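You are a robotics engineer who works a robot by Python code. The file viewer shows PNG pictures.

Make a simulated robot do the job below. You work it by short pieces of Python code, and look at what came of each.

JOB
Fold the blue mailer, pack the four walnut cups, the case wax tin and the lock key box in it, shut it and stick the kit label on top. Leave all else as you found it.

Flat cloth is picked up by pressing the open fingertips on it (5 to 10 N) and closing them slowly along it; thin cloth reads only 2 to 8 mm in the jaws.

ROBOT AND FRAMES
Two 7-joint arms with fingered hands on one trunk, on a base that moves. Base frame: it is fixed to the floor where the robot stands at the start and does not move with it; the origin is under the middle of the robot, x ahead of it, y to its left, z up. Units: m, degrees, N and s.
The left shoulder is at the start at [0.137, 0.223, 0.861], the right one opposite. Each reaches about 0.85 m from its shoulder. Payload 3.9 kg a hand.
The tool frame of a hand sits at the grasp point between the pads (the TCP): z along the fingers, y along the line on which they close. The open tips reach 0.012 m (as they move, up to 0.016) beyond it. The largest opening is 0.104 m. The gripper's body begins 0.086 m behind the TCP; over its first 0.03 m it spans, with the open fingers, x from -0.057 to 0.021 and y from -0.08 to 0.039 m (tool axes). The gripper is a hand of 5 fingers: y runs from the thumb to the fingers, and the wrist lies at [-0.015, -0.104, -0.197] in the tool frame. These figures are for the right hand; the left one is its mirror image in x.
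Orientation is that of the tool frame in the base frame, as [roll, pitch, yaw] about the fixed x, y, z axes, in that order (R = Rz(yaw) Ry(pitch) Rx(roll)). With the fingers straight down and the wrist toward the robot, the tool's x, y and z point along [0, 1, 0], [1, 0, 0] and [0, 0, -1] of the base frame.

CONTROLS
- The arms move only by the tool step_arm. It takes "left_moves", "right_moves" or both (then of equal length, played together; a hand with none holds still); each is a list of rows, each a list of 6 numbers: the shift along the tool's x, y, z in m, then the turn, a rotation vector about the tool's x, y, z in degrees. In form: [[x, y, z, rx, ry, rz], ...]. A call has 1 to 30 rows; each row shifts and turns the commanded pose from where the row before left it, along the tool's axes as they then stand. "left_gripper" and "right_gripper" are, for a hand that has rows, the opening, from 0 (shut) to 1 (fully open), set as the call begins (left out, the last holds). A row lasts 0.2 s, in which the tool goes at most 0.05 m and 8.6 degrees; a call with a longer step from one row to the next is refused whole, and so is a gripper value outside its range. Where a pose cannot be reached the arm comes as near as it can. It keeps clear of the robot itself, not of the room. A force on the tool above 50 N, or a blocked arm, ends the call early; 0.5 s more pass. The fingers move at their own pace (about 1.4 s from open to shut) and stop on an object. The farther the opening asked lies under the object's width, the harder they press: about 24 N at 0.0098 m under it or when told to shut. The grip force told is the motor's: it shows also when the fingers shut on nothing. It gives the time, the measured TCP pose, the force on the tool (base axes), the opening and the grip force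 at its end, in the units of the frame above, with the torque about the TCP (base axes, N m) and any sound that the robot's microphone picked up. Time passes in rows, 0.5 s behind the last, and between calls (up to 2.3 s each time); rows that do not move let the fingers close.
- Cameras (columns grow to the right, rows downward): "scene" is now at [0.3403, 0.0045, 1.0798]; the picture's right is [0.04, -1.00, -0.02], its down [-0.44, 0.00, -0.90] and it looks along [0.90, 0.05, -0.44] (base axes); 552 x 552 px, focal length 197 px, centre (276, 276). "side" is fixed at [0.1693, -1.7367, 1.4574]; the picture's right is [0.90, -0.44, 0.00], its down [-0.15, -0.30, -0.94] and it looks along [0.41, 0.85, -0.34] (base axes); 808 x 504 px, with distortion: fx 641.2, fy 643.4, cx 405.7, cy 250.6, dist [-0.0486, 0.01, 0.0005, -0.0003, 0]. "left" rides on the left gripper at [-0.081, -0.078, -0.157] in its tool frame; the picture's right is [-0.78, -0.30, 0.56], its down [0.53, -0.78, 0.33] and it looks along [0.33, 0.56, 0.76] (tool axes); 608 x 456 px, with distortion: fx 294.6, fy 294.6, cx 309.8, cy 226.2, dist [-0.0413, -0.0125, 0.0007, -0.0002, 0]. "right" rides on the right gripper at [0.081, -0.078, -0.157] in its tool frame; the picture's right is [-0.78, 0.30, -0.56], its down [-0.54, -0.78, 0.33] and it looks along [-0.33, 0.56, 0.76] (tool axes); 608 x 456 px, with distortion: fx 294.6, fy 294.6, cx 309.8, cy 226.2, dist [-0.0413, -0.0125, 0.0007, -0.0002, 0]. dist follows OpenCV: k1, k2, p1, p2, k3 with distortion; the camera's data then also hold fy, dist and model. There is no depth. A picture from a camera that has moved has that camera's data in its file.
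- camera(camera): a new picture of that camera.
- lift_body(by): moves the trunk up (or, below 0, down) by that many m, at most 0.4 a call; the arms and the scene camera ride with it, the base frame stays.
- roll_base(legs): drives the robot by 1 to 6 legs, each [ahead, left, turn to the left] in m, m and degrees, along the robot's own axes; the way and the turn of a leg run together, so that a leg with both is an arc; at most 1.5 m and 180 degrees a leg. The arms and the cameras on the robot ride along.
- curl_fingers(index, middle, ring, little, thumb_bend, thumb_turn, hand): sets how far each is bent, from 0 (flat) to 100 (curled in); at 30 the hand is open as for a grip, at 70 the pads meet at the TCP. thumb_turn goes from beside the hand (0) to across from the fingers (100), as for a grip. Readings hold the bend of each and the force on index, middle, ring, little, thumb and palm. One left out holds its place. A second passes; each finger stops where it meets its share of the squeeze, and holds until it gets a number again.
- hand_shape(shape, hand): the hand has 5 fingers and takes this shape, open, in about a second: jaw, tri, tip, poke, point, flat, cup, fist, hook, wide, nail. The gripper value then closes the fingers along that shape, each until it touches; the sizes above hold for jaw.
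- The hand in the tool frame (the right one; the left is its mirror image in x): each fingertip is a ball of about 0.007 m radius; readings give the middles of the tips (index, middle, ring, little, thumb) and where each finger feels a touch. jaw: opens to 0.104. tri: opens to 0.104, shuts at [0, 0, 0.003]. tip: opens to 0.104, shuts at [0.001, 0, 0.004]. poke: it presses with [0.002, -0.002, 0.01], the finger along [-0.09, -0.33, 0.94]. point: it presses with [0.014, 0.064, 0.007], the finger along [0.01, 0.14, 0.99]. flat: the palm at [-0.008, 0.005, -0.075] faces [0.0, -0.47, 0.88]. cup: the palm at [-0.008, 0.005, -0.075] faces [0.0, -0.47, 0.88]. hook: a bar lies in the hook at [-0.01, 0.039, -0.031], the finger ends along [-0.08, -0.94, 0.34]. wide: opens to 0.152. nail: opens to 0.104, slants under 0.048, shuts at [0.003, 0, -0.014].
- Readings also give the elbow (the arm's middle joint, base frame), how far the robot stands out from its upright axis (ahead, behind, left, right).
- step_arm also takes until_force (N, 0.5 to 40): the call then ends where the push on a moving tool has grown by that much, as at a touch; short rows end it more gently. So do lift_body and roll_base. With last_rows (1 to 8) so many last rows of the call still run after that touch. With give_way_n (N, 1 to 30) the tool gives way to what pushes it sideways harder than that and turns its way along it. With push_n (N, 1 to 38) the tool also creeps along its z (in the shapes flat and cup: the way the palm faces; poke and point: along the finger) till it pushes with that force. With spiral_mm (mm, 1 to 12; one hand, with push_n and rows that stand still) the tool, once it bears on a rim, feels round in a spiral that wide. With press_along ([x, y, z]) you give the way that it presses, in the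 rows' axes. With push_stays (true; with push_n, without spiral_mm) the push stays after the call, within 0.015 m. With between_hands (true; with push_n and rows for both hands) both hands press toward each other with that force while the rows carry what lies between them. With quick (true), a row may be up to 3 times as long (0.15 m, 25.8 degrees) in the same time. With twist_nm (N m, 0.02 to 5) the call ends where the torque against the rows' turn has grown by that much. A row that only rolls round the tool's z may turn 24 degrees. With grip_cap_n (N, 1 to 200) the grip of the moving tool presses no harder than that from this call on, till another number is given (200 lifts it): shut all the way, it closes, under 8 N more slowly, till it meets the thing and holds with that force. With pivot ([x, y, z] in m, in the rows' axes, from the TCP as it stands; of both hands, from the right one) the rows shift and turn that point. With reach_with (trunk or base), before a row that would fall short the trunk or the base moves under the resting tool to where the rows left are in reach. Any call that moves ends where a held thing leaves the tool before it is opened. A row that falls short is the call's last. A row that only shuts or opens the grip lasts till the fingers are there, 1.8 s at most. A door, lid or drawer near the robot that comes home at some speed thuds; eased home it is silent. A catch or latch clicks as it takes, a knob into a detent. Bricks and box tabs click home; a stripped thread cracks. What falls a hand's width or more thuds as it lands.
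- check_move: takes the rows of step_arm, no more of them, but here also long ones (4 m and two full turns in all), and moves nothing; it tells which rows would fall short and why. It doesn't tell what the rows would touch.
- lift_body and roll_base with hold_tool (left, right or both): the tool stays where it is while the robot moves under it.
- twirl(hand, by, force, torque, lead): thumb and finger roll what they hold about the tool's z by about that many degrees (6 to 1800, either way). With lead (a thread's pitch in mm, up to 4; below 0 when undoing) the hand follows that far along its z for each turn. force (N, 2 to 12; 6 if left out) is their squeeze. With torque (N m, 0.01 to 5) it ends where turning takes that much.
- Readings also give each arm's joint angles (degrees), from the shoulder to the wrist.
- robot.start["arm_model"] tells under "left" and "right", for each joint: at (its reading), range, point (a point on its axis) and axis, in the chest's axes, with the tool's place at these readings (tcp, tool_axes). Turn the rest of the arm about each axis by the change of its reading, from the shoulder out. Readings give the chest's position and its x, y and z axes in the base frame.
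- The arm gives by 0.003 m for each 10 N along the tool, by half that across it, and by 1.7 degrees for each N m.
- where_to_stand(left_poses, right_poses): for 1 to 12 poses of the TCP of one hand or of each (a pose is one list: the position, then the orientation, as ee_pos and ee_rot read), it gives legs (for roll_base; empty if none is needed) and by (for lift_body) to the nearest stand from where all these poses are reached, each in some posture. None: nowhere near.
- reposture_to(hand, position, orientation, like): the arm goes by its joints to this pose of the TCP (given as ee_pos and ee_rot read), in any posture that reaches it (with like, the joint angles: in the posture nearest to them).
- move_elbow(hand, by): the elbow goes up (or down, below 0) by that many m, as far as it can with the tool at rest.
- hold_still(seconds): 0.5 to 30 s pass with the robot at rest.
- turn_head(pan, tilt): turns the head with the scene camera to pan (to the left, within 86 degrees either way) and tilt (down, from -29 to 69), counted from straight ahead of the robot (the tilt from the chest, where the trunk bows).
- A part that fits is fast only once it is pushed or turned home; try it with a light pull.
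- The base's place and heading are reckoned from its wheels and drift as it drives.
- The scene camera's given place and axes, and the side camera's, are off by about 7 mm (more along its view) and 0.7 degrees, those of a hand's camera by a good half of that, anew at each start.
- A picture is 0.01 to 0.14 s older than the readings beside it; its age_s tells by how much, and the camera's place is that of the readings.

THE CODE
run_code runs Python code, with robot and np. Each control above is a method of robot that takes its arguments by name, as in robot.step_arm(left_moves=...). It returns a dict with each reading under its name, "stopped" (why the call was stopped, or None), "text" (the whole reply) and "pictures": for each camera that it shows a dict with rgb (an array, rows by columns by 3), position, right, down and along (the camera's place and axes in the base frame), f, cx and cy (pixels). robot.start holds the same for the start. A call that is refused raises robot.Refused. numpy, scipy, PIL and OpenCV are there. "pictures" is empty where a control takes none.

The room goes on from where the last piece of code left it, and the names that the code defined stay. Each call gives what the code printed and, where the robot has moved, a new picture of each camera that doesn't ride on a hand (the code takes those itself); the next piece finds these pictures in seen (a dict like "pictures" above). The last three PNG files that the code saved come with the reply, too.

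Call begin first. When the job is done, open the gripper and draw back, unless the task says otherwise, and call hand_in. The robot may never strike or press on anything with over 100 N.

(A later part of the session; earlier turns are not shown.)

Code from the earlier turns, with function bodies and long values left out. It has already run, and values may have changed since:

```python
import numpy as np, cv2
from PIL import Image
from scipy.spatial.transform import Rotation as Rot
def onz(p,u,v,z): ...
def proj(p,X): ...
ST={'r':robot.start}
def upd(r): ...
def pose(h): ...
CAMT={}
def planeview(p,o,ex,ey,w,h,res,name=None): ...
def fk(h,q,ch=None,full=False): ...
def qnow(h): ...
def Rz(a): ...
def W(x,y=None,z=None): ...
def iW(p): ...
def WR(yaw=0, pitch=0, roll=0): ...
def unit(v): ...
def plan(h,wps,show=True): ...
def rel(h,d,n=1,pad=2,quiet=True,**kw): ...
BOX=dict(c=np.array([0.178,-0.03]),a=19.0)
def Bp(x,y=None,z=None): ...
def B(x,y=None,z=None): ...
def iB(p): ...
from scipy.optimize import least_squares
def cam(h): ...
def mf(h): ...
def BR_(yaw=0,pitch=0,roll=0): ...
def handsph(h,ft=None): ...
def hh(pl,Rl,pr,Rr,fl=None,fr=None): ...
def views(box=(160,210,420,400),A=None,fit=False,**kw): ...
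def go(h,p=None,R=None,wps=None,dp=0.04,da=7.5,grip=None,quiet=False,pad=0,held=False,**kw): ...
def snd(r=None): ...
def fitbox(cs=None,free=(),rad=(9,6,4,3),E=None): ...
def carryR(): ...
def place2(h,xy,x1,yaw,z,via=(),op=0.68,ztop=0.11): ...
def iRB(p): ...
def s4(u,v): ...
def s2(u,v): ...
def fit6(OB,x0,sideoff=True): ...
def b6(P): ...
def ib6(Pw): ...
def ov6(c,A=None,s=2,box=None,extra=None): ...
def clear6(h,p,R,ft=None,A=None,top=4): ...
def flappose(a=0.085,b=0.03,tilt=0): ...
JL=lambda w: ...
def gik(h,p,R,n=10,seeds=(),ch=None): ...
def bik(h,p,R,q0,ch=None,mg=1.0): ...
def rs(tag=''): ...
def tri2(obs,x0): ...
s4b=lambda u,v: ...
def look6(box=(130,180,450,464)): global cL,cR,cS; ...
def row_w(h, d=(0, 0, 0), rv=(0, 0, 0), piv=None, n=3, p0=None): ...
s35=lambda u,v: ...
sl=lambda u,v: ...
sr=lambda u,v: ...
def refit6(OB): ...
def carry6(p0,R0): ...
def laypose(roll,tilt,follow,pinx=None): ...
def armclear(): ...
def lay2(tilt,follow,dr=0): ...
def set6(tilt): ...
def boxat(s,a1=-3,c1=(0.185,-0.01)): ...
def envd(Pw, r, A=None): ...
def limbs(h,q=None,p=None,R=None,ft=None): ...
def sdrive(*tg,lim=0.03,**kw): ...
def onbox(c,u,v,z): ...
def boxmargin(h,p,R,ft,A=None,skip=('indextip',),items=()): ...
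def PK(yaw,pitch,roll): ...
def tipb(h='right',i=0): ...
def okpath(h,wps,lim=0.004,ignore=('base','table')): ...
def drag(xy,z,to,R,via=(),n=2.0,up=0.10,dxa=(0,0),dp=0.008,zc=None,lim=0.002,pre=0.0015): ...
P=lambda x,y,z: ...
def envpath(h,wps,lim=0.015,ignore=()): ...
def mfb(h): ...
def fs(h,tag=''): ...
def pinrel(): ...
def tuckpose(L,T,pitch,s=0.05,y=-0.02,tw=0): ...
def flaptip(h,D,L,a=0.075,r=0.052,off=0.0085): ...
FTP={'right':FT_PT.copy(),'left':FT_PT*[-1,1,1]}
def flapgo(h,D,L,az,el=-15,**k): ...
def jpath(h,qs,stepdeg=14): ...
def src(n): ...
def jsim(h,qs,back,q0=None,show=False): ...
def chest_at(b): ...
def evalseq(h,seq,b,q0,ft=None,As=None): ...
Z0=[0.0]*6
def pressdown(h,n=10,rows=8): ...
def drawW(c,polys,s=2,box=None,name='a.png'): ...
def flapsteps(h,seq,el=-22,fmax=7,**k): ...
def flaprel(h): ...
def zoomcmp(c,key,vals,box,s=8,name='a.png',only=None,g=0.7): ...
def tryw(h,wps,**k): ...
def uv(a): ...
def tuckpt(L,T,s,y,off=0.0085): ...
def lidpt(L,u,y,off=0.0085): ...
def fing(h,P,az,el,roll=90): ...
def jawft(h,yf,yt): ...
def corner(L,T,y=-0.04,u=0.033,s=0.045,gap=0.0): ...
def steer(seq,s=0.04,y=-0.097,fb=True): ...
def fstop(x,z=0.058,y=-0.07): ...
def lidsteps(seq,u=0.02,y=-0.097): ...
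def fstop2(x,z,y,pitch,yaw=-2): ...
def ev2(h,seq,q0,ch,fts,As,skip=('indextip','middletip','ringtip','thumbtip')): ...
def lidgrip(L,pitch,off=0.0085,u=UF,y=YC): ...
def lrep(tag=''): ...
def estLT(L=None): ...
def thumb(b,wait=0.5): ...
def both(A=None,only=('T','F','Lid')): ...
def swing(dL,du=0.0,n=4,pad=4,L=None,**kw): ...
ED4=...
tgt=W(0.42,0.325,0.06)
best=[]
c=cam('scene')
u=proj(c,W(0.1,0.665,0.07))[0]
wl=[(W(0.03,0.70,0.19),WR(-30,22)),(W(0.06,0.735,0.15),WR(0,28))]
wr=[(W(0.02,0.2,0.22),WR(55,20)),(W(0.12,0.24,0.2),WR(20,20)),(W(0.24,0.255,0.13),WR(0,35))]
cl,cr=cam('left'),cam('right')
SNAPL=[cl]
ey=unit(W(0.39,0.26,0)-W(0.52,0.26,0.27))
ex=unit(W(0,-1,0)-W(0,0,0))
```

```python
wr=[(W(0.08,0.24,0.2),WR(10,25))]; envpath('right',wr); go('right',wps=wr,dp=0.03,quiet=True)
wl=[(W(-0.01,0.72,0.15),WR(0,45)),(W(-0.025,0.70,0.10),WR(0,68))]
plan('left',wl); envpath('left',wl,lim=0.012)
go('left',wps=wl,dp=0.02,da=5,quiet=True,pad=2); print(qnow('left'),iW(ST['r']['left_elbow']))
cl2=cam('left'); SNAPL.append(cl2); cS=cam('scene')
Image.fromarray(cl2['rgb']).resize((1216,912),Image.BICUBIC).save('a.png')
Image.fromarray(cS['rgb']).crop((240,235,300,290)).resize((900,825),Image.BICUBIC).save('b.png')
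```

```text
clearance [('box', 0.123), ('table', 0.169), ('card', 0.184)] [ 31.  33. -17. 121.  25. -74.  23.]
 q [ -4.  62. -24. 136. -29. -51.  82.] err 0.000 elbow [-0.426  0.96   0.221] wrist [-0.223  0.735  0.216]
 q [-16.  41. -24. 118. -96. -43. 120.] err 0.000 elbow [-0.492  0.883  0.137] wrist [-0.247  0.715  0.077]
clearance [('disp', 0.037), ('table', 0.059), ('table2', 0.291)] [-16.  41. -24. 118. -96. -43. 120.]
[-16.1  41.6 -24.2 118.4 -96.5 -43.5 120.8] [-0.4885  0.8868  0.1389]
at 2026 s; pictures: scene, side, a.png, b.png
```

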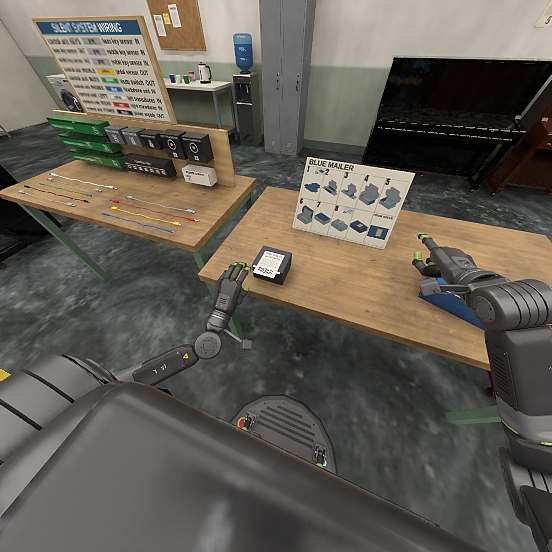

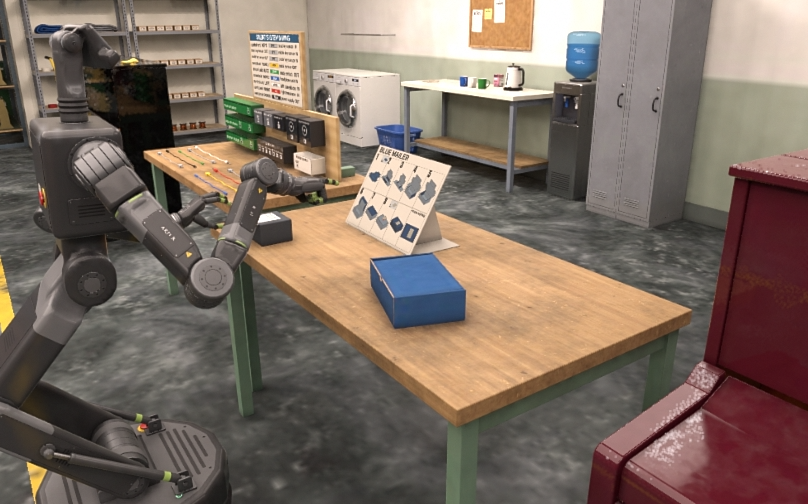

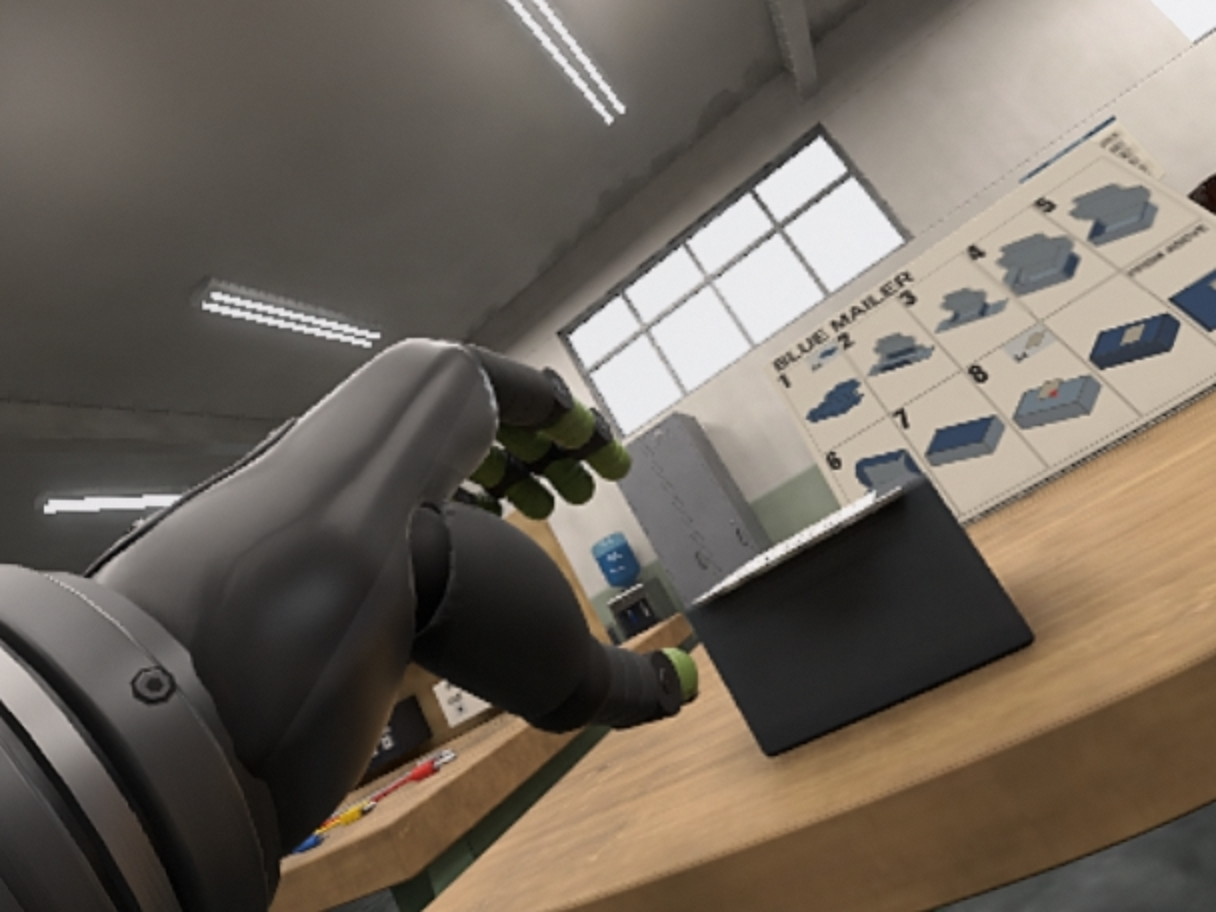

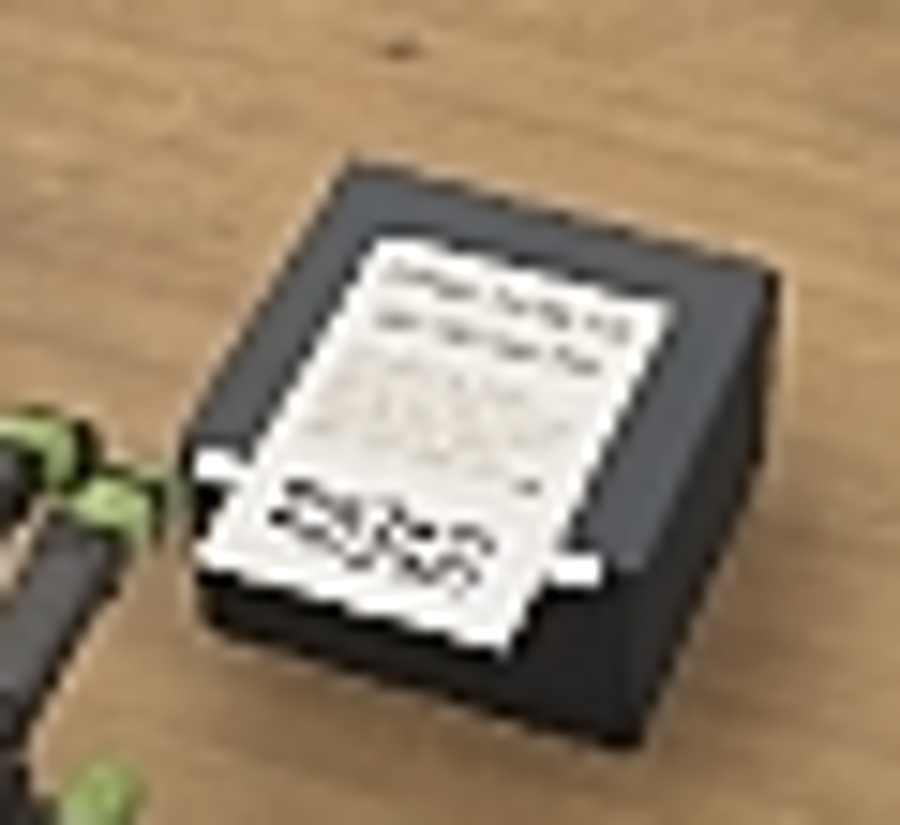

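```python
def labcorn(x):
    cx,cy,cz,a,w,l=x[:6]; return np.array([cx,cy,cz])+np.array([[-l/2,w/2,0],[-l/2,-w/2,0],[l/2,-w/2,0],[l/2,w/2,0]])@Rz(a).T
O=[(SNAPL[0],i,np.array(u)/2-0.5,1) for i,u in enumerate([(860,720),(1108,608),(932,411),(781,500)])]
O+=[(SNAPL[1],i,np.array(u)/2-0.5,1) for i,u in enumerate([(692,603),(878,498)])]
O+=[(cS,i,np.array(u)/15+[240,235]-0.5,0.3) for i,u in enumerate([(197,558),(503,652),(675,303),(377,238)])]
f_=lambda x: np.concatenate([(proj(c,W(labcorn(x)[i]))[0]-u)*w for c,i,u,w in O])
so=least_squares(f_,[0.09,0.665,0.075,0,0.076,0.114],x_scale=[.01,.01,.01,1,.01,.01]); LB=so.x; print(LB.round(4),so.fun.round(1)); print(labcorn(LB).round(4))
zt=0.7805+LB[2]
for nm,u in dict(nl=(782,662),nr=(1108,502),fr=(950,366),fl=(738,495),barL=(808,673),barR=(1097,538)).items(): print(nm,iW(onz(SNAPL[0],u[0]/2-.5,u[1]/2-.5,zt)).round(4))
for nm,u in dict(bl=(872,744),br=(1151,624)).items(): print(nm,iW(onz(SNAPL[0],u[0]/2-.5,u[1]/2-.5,0.7805)).round(4))
print(iW(onz(SNAPL[0],1000/2,905/2,0.7805)),iW(onz(SNAPL[1],800/2,808/2,0.7805)))
```

```text
[ 0.0806  0.6643  0.0752 -0.4144  0.0767  0.1129] [-0.7  0.2  1.6 -0.7  0.3 -0.5 -1.1  0.6  1.9 -0.9 -2.   2.  -0.1 -0.   0.1 -0.1 -0.1  0.2  0.1 -0. ]
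[[0.0244 0.7031 0.0752]
 [0.0239 0.6264 0.0752]
 [0.1368 0.6256 0.0752]
 [0.1374 0.7023 0.0752]]
nl [0.0563 0.7221 0.0752]
nr [0.0545 0.6067 0.0752]
fr [0.1572 0.6073 0.0752]
fl [0.1585 0.7207 0.0752]
barL [0.0475 0.714  0.0752]
barR [0.0451 0.6165 0.0752]
bl [0.0592 0.7214 0.    ]
br [0.0574 0.6069 0.    ]
[-0.0089  0.6992  0.    ] [0.0035 0.6991 0.    ]
at 2026 s; pictures: none, as the robot has not moved
```

```python
upd(robot.hand_shape(shape='tri',hand='left')); upd(robot.step_arm(left_moves=[Z0]*8,left_gripper=0.25,grip_cap_n=8)); print(ST['r']['left_fingertips'])
RL=WR(-0.4,78); wl=[(W(-0.01,0.6645,0.078),RL),(W(0.008,0.6645,0.0755),RL)]
plan('left',wl); envpath('left',wl+[(W(0.034,0.6645,0.0755),RL)],lim=0.004,ignore=('disp',))
go('left',wps=wl,dp=0.015,da=4,quiet=True,pad=3); print(iW(pose('left')[0]).round(4),qnow('left'))
def labview(name='a.png',x=None,s=3,box=(220,150,608,420)):
    c=cam('left'); drawW(c,[labcorn(LB if x is None else x)],s=s,box=box,name=name); return c
cl3=labview()
```

```text
[[-0.009, 0.0203, 0.0036], [0.0086, 0.0194, 0.0035], [0.0254, -0.0072, -0.0543], [0.0363, -0.007, -0.0617], [-0.0005, -0.0207, 0.0032]]
 q [  -8.   34.  -33.  104. -115.  -52.  133.] err 0.000 elbow [-0.461  0.849  0.105] wrist [-0.225  0.681  0.017]
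 q [  -5.   33.  -33.  102. -115.  -51.  134.] err 0.000 elbow [-0.447  0.844  0.1  ] wrist [-0.207  0.681  0.015]
clearance [('table', 0.039), ('table2', 0.313), ('card', 0.353)] [  -1.   32.  -34.   98. -114.  -50.  135.]
[0.0088 0.6646 0.0749] [  -4.3   33.8  -34.1  101.5 -114.1  -52.1  133.9]
at 2032 s; pictures: scene, side, a.png
```

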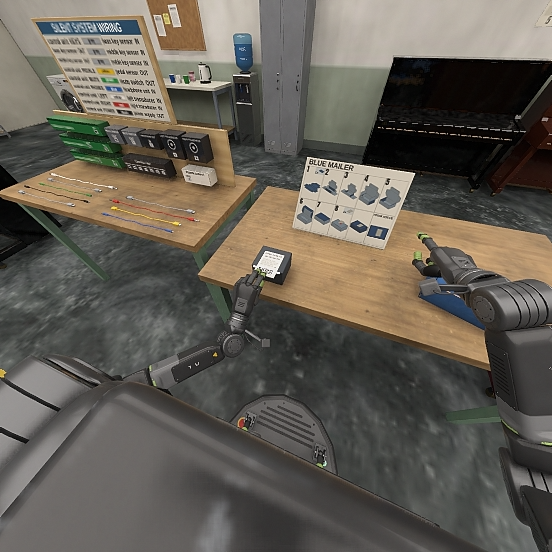

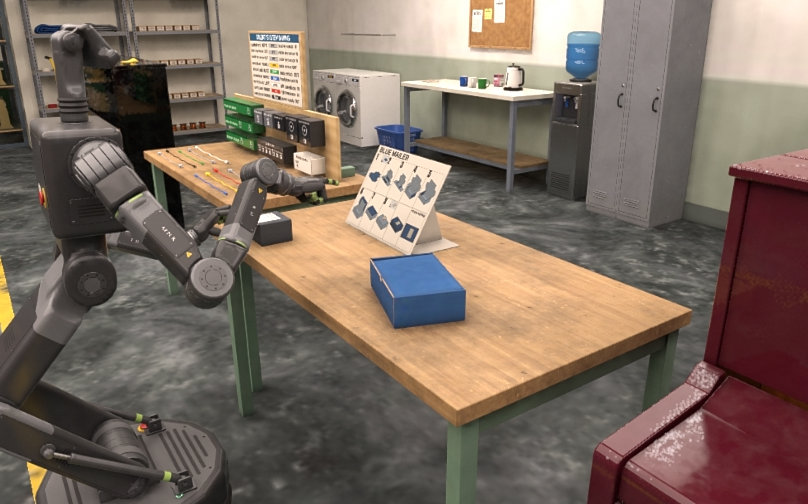

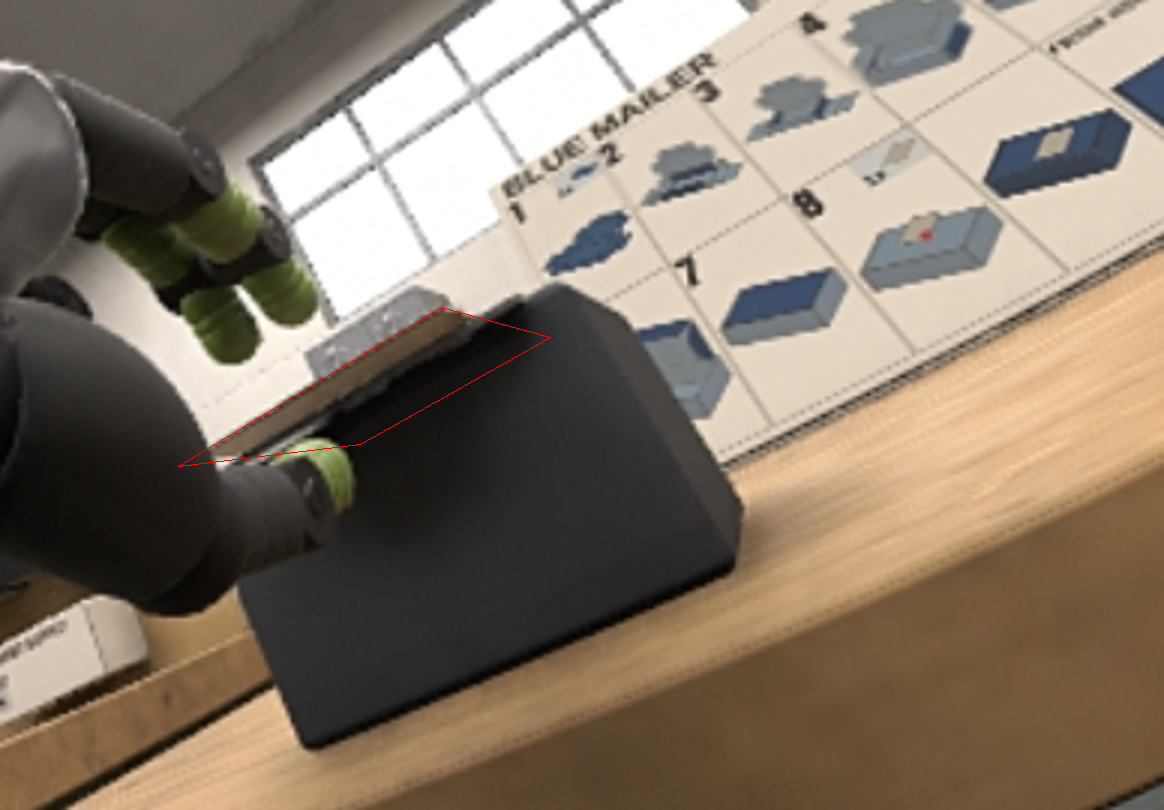

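```python
def fw(h,tag=''): r=ST['r']; print(tag,iW(pose(h)[0]).round(4),mf(h),r[h+'_finger forces'],'w',r[h+'_grip_width'],[x for x in snd() if 'stops so far' not in x])
go('left',W(0.032,0.6645,0.076),RL,dp=0.005,quiet=True,pad=3,until_force=2); fw('left','in')
cl3=labview('b.png')
for g in (0.12,0.05,0.0,0.0):
    upd(robot.step_arm(left_moves=[Z0]*4,left_gripper=g,grip_cap_n=8)); fw('left','g%.2f'%g)
print(ST['r']['left_fingertips'])
cl3=labview()
```

```text
in [0.0329 0.6628 0.0749] [ 0.34  0.13 -0.1 ] [0.1, 0.0, 0.1, 0.1, 0.0, 0.0] w 0.0269 []
g0.12 [0.0328 0.6628 0.0748] [0.11 0.07 0.2 ] [0.0, 0.0, 0.0, 0.0, 0.0, 0.1] w 0.0131 []
g0.05 [0.0328 0.6628 0.0748] [-0.15  0.04  0.18] [0.0, 0.0, 0.1, 0.0, 0.0, 0.1] w 0.0066 []
g0.00 [0.033  0.663  0.0751] [ 0.18 -0.53  1.22] [4.3, 3.7, 0.1, 0.0, 5.7, 0.0] w 0.0002 []
g0.00 [0.0331 0.663  0.0751] [ 0.71 -1.3   2.49] [4.9, 3.6, 0.0, 0.0, 6.0, 0.0] w 0.0002 []
[[-0.0085, 0.0052, 0.0045], [0.0087, 0.0049, 0.0041], [0.0249, -0.0048, -0.0649], [0.0369, -0.0066, -0.0696], [-0.0001, -0.0059, 0.0023]]
at 2040 s; pictures: scene, side, b.png, a.png
```

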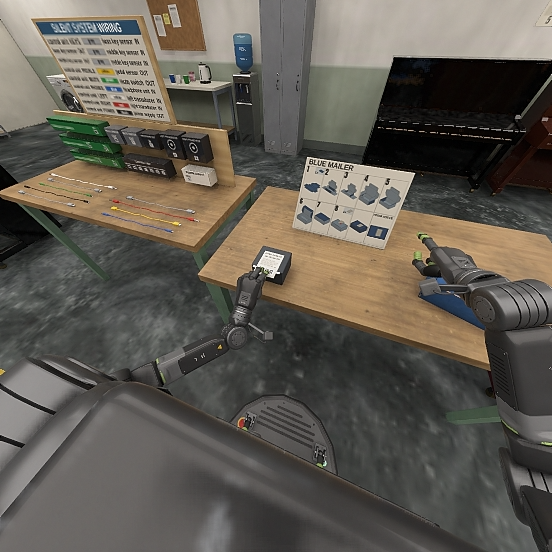

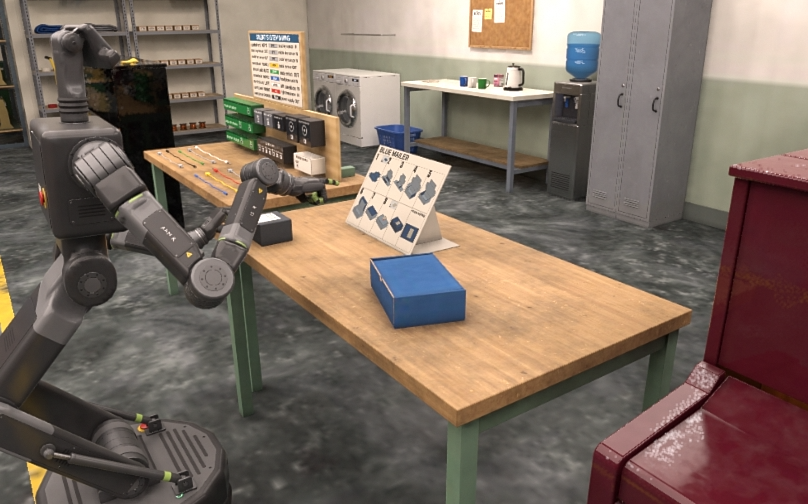

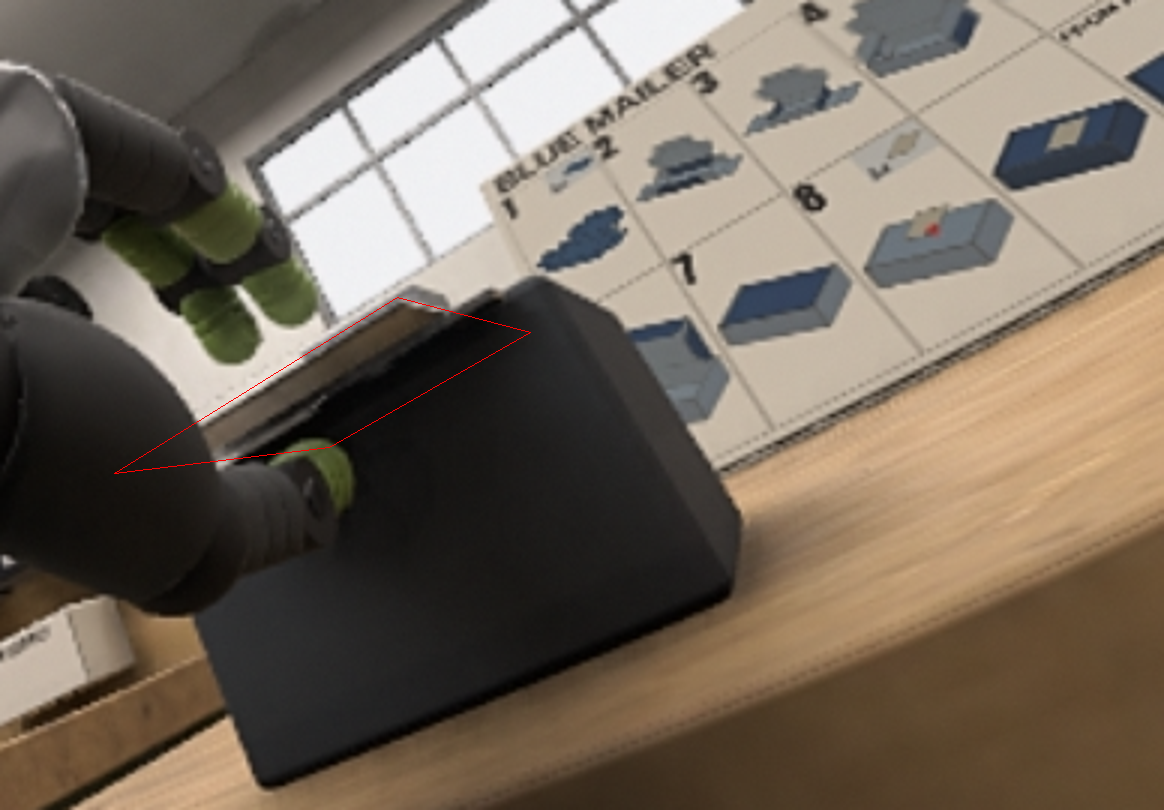

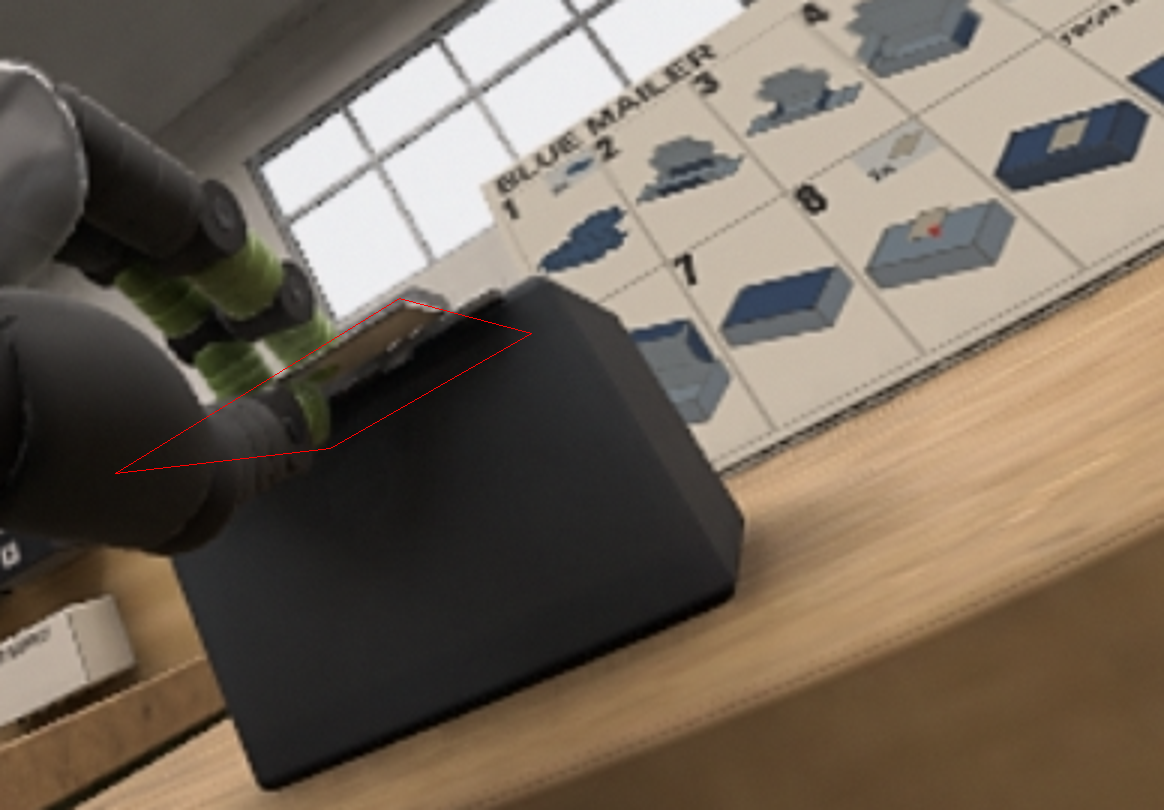

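```python
for d in ((0,0,0.002),(-0.002,0,0.003),(-0.004,0,0.003),(-0.005,0,0.003)):
    r=rel('left',d,n=2,pad=3); fw('left',str(d))
    if np.linalg.norm(mf('left'))>6: print('resists'); break
cl3=labview(); c=cam('scene'); Image.fromarray(c['rgb']).crop((230,235,300,295)).resize((840,720),Image.BICUBIC).save('b.png')
```

```text
(0, 0, 0.002) [0.0319 0.6634 0.0768] [-0.14  0.4   0.21] [4.1, 3.2, 0.1, 0.1, 7.2, 0.0] w 0.0002 []
(-0.002, 0, 0.003) [0.0299 0.6637 0.0801] [ 0.14 -0.07  0.29] [3.7, 3.2, 0.1, 0.1, 6.7, 0.1] w 0.0002 []
(-0.004, 0, 0.003) [0.0266 0.6642 0.0832] [-0.04 -0.13 -0.03] [3.7, 3.1, 0.0, 0.0, 6.8, 0.0] w 0.0002 []
(-0.005, 0, 0.003) [0.0218 0.6646 0.0861] [-0.09 -0.08  0.18] [3.8, 3.0, 0.0, 0.0, 6.7, 0.1] w 0.0002 []
at 2044 s; pictures: scene, side, a.png, b.png
```

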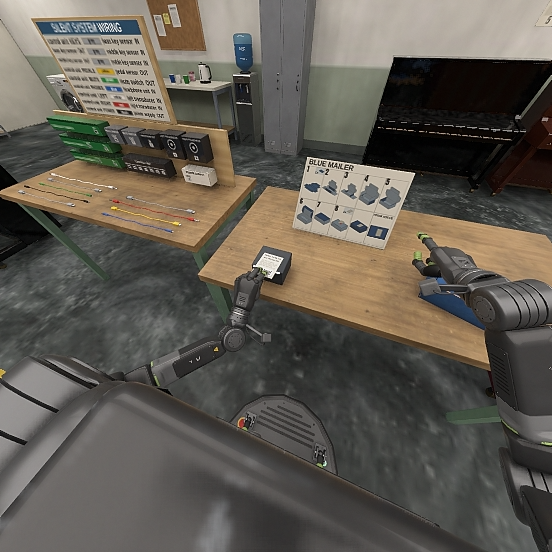

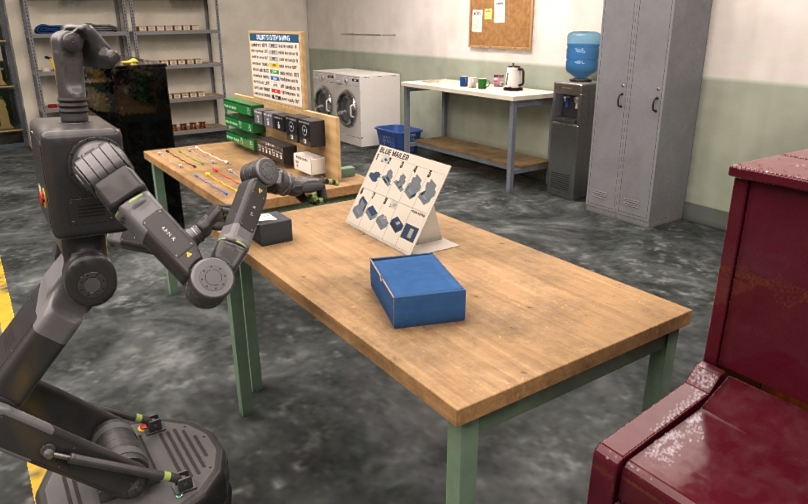

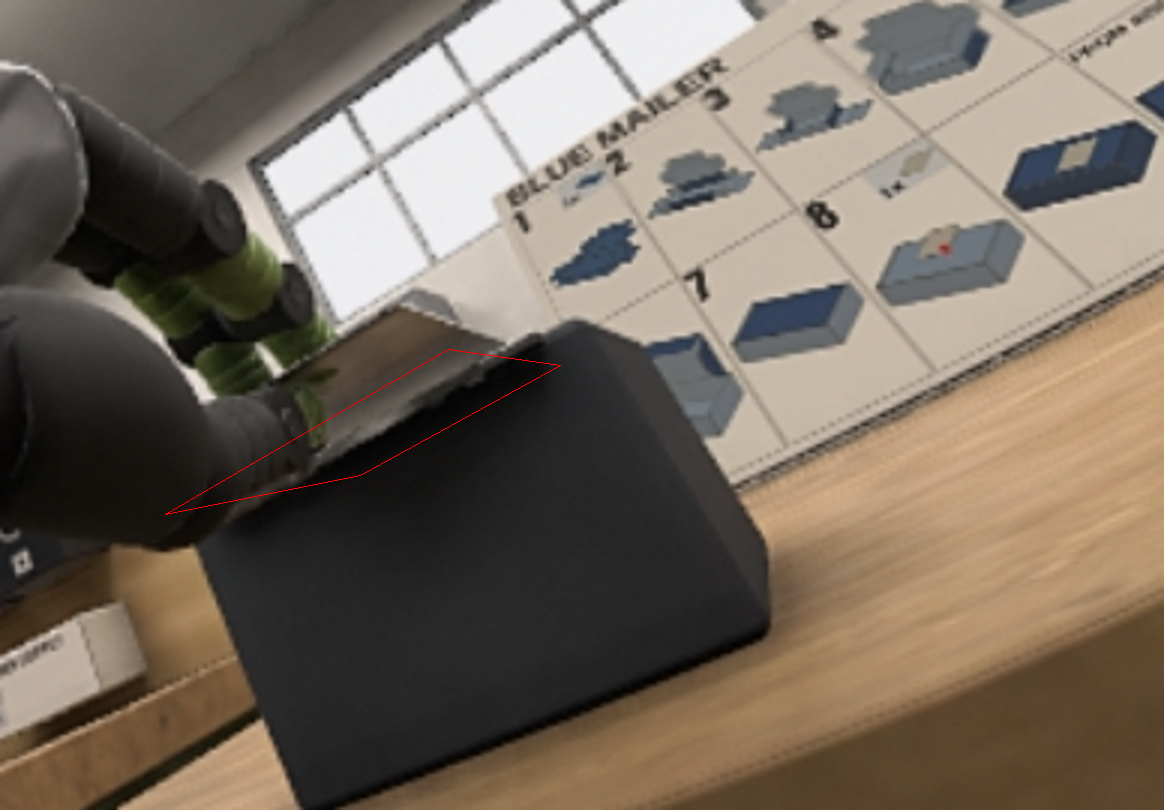

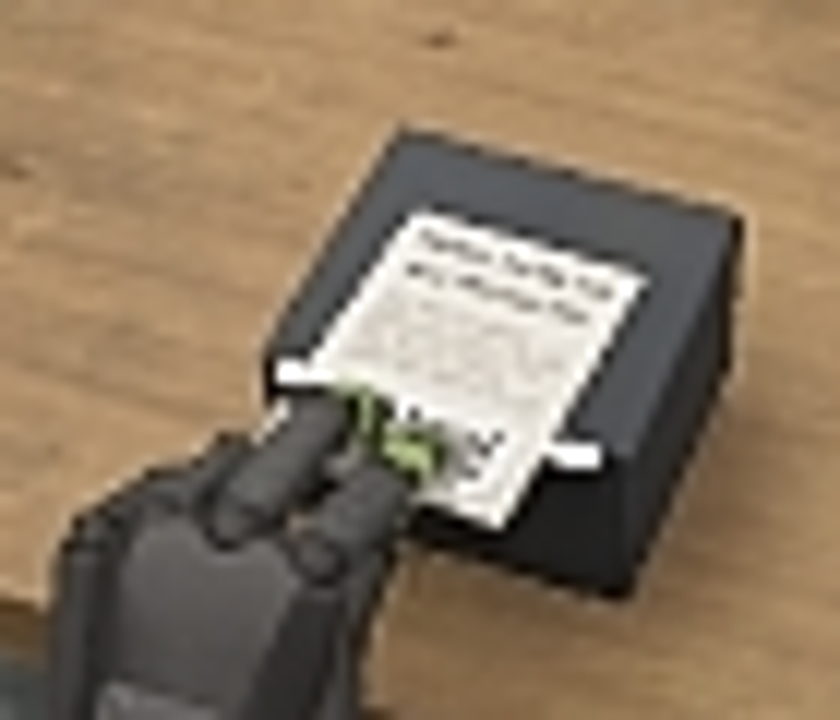

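```python
rel('left',(-0.01,0,0.025),n=5,pad=1); fw('left')
rel('left',(-0.005,0,0.05),n=6,pad=3); fw('left')
cl4=cam('left'); cS=cam('scene'); print(qnow('left'))
Image.fromarray(cl4['rgb']).crop((220,150,560,400)).resize((1020,750),Image.BICUBIC).save('a.png')
u=proj(cS,pose('left')[0])[0]; bx=(int(u[0])-30,int(u[1])-40,int(u[0])+40,int(u[1])+20); print(bx)
Image.fromarray(cS['rgb']).crop(bx).resize((840,720),Image.BICUBIC).save('b.png')
```

```text
[0.0121 0.6645 0.112 ] [-0.44  0.47  0.3 ] [3.5, 3.4, 0.0, 0.0, 6.9, 0.1] w 0.0002 []
 [0.0058 0.6637 0.1623] [-0.02 -0.39  0.23] [3.7, 3.5, 0.0, 0.0, 7.3, 0.0] w 0.0002 []
[  -7.4   35.3  -26.2  118.4 -101.8  -42.4  118.5]
(229, 220, 299, 280)
at 2048 s; pictures: scene, side, a.png, b.png
```

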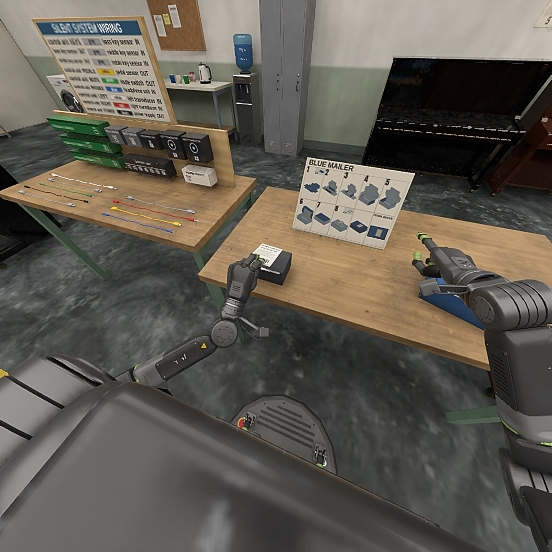

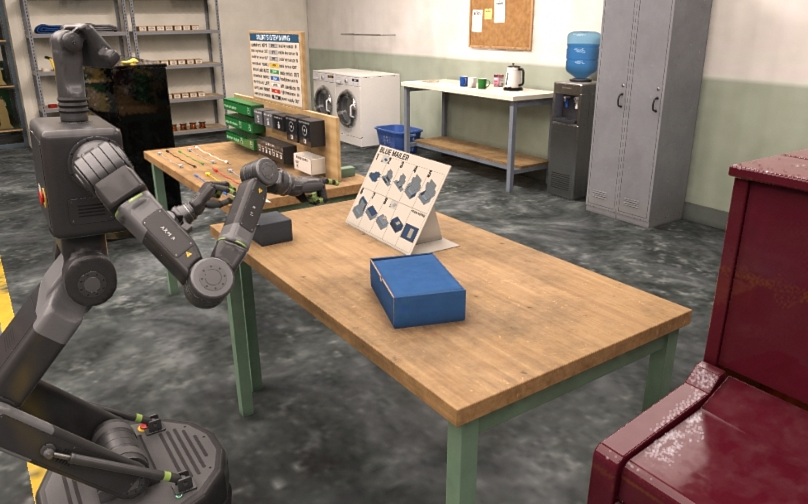

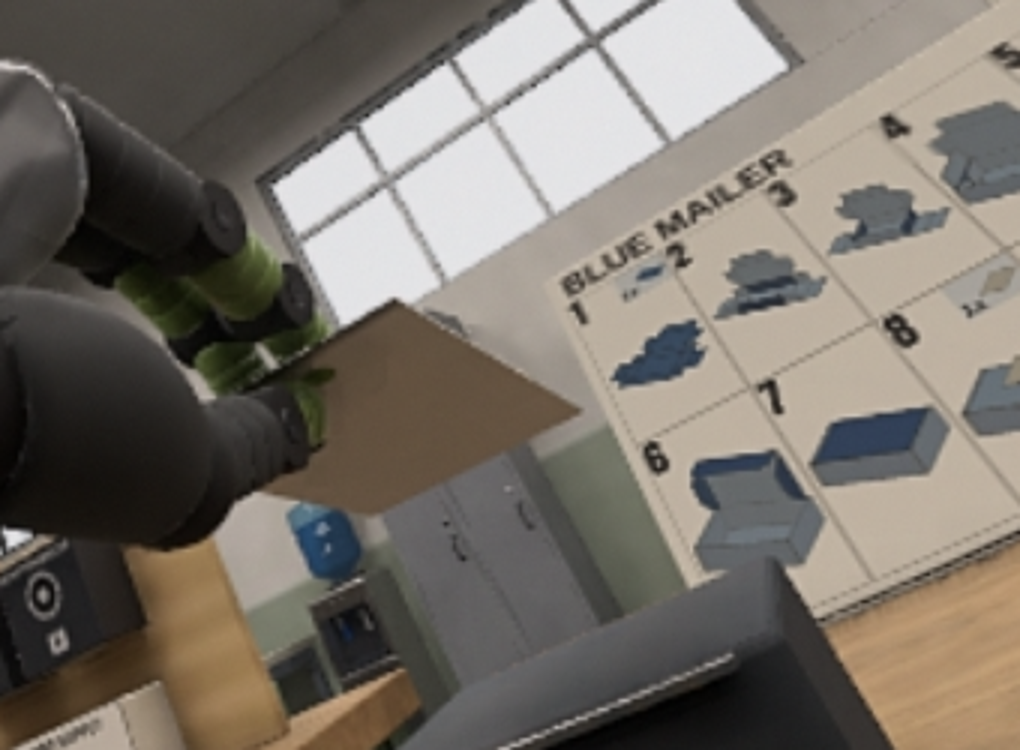

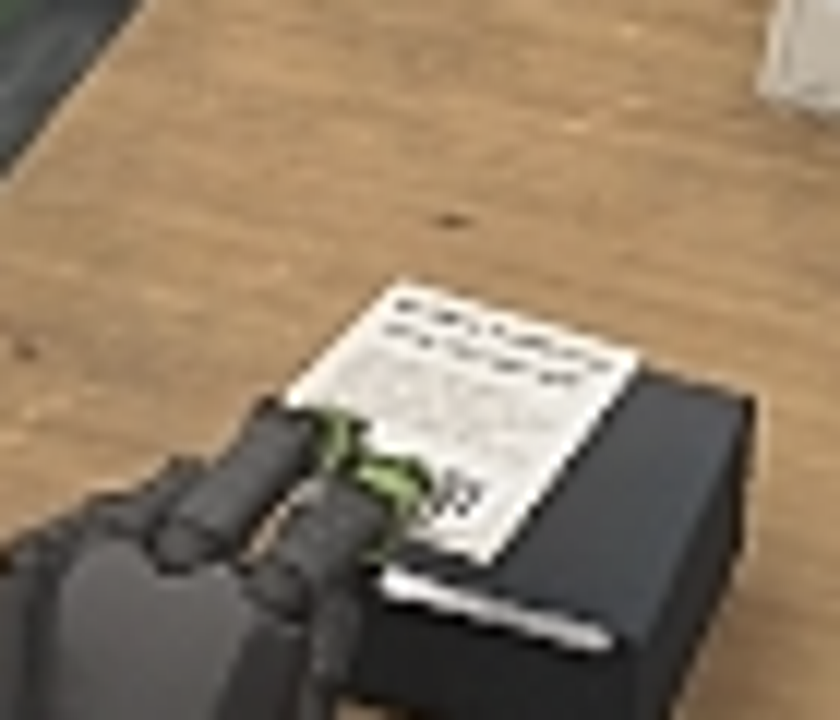

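```python
LW,LL=0.0765,0.114
LOC=np.array([[LW/2,0,0],[-LW/2,0,0],[-LW/2,0,LL],[LW/2,0,LL]])   # near-left, near-right, far-right, far-left (tool-like axes)
def labtool(x): return x[:3]+LOC@Rot.from_rotvec(np.radians(x[3:6])).as_matrix().T
def fitlab(obs,x0,prior=(30,300,100,0.05,0.05,0.05)):
    def f(x):
        P=labtool(x); o=[]
        for c,(p,R),i,u,w in obs:
            if isinstance(i,tuple):
                Q=np.array([proj(c,p+R@(P[i[0]]*(1-t)+P[i[1]]*t))[0] for t in np.linspace(0,1,60)]); k=np.clip(np.argmin(np.linalg.norm(Q-u,axis=1)),1,58); tn=unit(Q[k+1]-Q[k-1]); o.append([w*((Q[k]-u)@[tn[1],-tn[0]])])
            else: o.append((proj(c,p+R@P[i])[0]-u)*w)
        return np.r_[np.concatenate(o),(x-x0)*np.array(prior)]
    so=least_squares(f,x0,x_scale=[.003]*3+[2]*3); print('label',so.x.round(4),so.fun[:-6].round(1)); return so.x
PR=pose('left'); sa=lambda u,o,s: np.array(u)/s+np.array(o)-0.5
obs=[(cl4,PR,i,sa(u,(220,150),3),1) for i,u in ((1,(397,299)),(2,(582,410)),(3,(368,514)),((0,3),(262,490)),((0,1),(245,387)))]
obs+=[(cS,PR,i,sa(u,(229,220),12),0.4) for i,u in ((1,(487,563)),(2,(640,352)),(3,(400,281)))]
LT_=fitlab(obs,np.array([0.001,0.001,-0.009,5,0,0]))
print(iW(PR[0]+labtool(LT_)@PR[1].T).round(4))
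```

```text
label [ 0.      0.0006 -0.0068  1.6569 -1.2235  2.6969] [ 0.  -0.   0.2  0.1 -0.1 -0.3 -0.4  0.1  0.4 -0.3  0.4 -0.2  0.1 -0.4]
[[ 0.0007  0.702   0.166 ]
 [-0.0022  0.6256  0.1627]
 [ 0.1087  0.6225  0.1363]
 [ 0.1116  0.6989  0.1396]]
at 2048 s; pictures: none, as the robot has not moved
```

```python
ZL=0.0785; TGT=np.array([-0.002,-0.020])
def laypose(incl,gap=0.0,x=None):
    x=LT_ if x is None else x
    Rl=BR_(0,90-incl); Rt=Rl@Rot.from_rotvec(np.radians(x[3:6])).as_matrix().T
    far=labtool(x)[2:].mean(0); return B(TGT[0]+LL/2,TGT[1],ZL+gap)-Rt@far,Rt
FTRI=np.array(ST['r']['left_fingertips'])
def stand(bx,by,dh=0): P=Bp(bx,by,0); return [P[0],P[1],BOX['a']+dh]
wR=fing('right',(0.043,-0.02,0.093),62,-42,70)
for bb in (stand(-0.52,-0.13),stand(-0.50,-0.17)):
    print(np.round(bb,3)); ch=chest_at(bb)
    for incl,dz in ((24,0.04),(24,0),(24,-0.018),(20,0),(20,-0.01)):
        p,R=laypose(incl); p=p+[0,0,dz]; q,e=bik('left',p,R,qnow('left'),ch); _,_,pts,_=fk('left',q,ch,True); C,r,nm=handsph('left',FTRI)
        A_=np.r_[np.linspace(pts[1],pts[3],6),np.linspace(pts[3],pts[5],7)]; ev=envd(iW(np.r_[p+C@R.T,A_]),np.r_[r,[0.06]*6,0.065,[0.048]*6])
        print(incl,dz,iB(p).round(3),q.round(),'e %.3f table %.3f'%(e,ev['table']),'%.3f %s'%boxmargin('left',p,R,FTRI,skip=()),hh(p,R,*wR,FTRI,FTP['right']))
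    evalseq('right',[wR,fing('right',(-0.05,-0.02,0.086),62,-42,70),fing('right',(0.045,0.01,0.086),62,-42,70)],bb,[26,45,-20,100,100,-78,24],FTP['right'])
```

```text
[ -0.32    0.037 -19.68 ]
24 0.04 [-0.043 -0.02   0.162] [  2.  16. -36. 119. -79. -43.  81.] e 0.000 table 0.088 0.064 Lid-thumb (10, 'indextip', 'thumb')
24 0 [-0.043 -0.02   0.122] [ -2.  14. -34. 112. -90. -39.  93.] e 0.000 table 0.049 0.024 Lid-thumb (2, 'indextip', 'thumb')
24 -0.018 [-0.043 -0.02   0.104] [ -2.  14. -34. 109. -95. -40.  98.] e 0.000 table 0.032 0.006 Lid-thumb (13, 'indextip', 'thumb')
20 0 [-0.046 -0.02   0.115] [  -2.   15.  -35.  109. -102.  -41.  104.] e 0.000 table 0.028 0.016 Lid-thumb (8, 'indextip', 'thumb')
20 -0.01 [-0.046 -0.02   0.105] [  -2.   14.  -35.  107. -104.  -42.  107.] e 0.000 table 0.019 0.006 Lid-thumb (15, 'indextip', 'thumb')
[ 52.  18. -57.  90.  63. -62.  59.] e 0.000 wr 0.47 card 0.345 disp 0.646 table 0.085 box 0.011 Lid-little
[ 44.  23. -59. 110.  53. -65.  72.] e 0.000 wr 0.39 card 0.364 disp 0.614 table 0.078 box 0.013 Lid-index
[ 52.  13. -57.  86.  60. -62.  59.] e 0.000 wr 0.49 card 0.314 disp 0.618 table 0.078 box 0.004 Lid-little
[ -0.315  -0.007 -19.68 ]
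24 0.04 [-0.043 -0.02   0.162] [ -3.  23. -33. 124. -78. -43.  85.] e 0.000 table 0.088 0.064 Lid-thumb (10, 'indextip', 'thumb')
24 0 [-0.043 -0.02   0.122] [ -6.  22. -32. 117. -89. -41.  96.] e 0.000 table 0.049 0.024 Lid-thumb (2, 'indextip', 'thumb')
24 -0.018 [-0.043 -0.02   0.104] [ -6.  21. -32. 114. -94. -41. 102.] e 0.000 table 0.032 0.006 Lid-thumb (13, 'indextip', 'thumb')
20 0 [-0.046 -0.02   0.115] [  -7.   21.  -32.  113. -101.  -41.  108.] e 0.000 table 0.028 0.016 Lid-thumb (8, 'indextip', 'thumb')
20 -0.01 [-0.046 -0.02   0.105] [  -7.   20.  -32.  112. -104.  -41.  110.] e 0.000 table 0.019 0.006 Lid-thumb (15, 'indextip', 'thumb')
[ 49.  12. -56.  91.  56. -65.  63.] e 0.000 wr 0.47 card 0.345 disp 0.646 table 0.085 box 0.011 Lid-little
[ 41.  16. -59. 110.  45. -69.  75.] e 0.000 wr 0.39 card 0.364 disp 0.614 table 0.078 box 0.013 Lid-index
[ 49.   7. -56.  86.  53. -64.  63.] e 0.000 wr 0.49 card 0.314 disp 0.618 table 0.078 box 0.004 Lid-little
at 2048 s; pictures: none, as the robot has not moved
```

```python
bb=stand(-0.52,-0.13)
sdrive((-0.45,0.06,-19.7),bb,lim=0.025); fw('left')
upd(robot.turn_head(pan=12,tilt=52))
print(iB(pose('left')[0]).round(3),iB(pose('right')[0]).round(3),qnow('right'))
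cs=fitbox(E=ED4,rad=(12,8,5,3)); views(box=(190,190,380,350))
```

```text
drive clearance [('left-table', 0.045), ('left-box', 0.062), ('left-disp', 0.062)]
base [ -0.325   0.045 -19.7  ] None ['stops so far: 1, the hardest at 54 N']
 [0.1804 0.0966 0.1627] [-0.57 -0.42 -0.5 ] [4.0, 3.6, 0.0, 0.0, 7.6, 0.0] w 0.0002 []
[-0.07   0.095  0.162] [ 0.006 -0.33   0.2  ] [ 30.5  32.3 -16.5 121.7  24.  -74.6  22.8]
edges {'c': array([ 0.2135, -0.0164]), 'a': -21.80830959598339} {} 46 0.93
at 2054 s; pictures: scene, side, a.png, b.png
```

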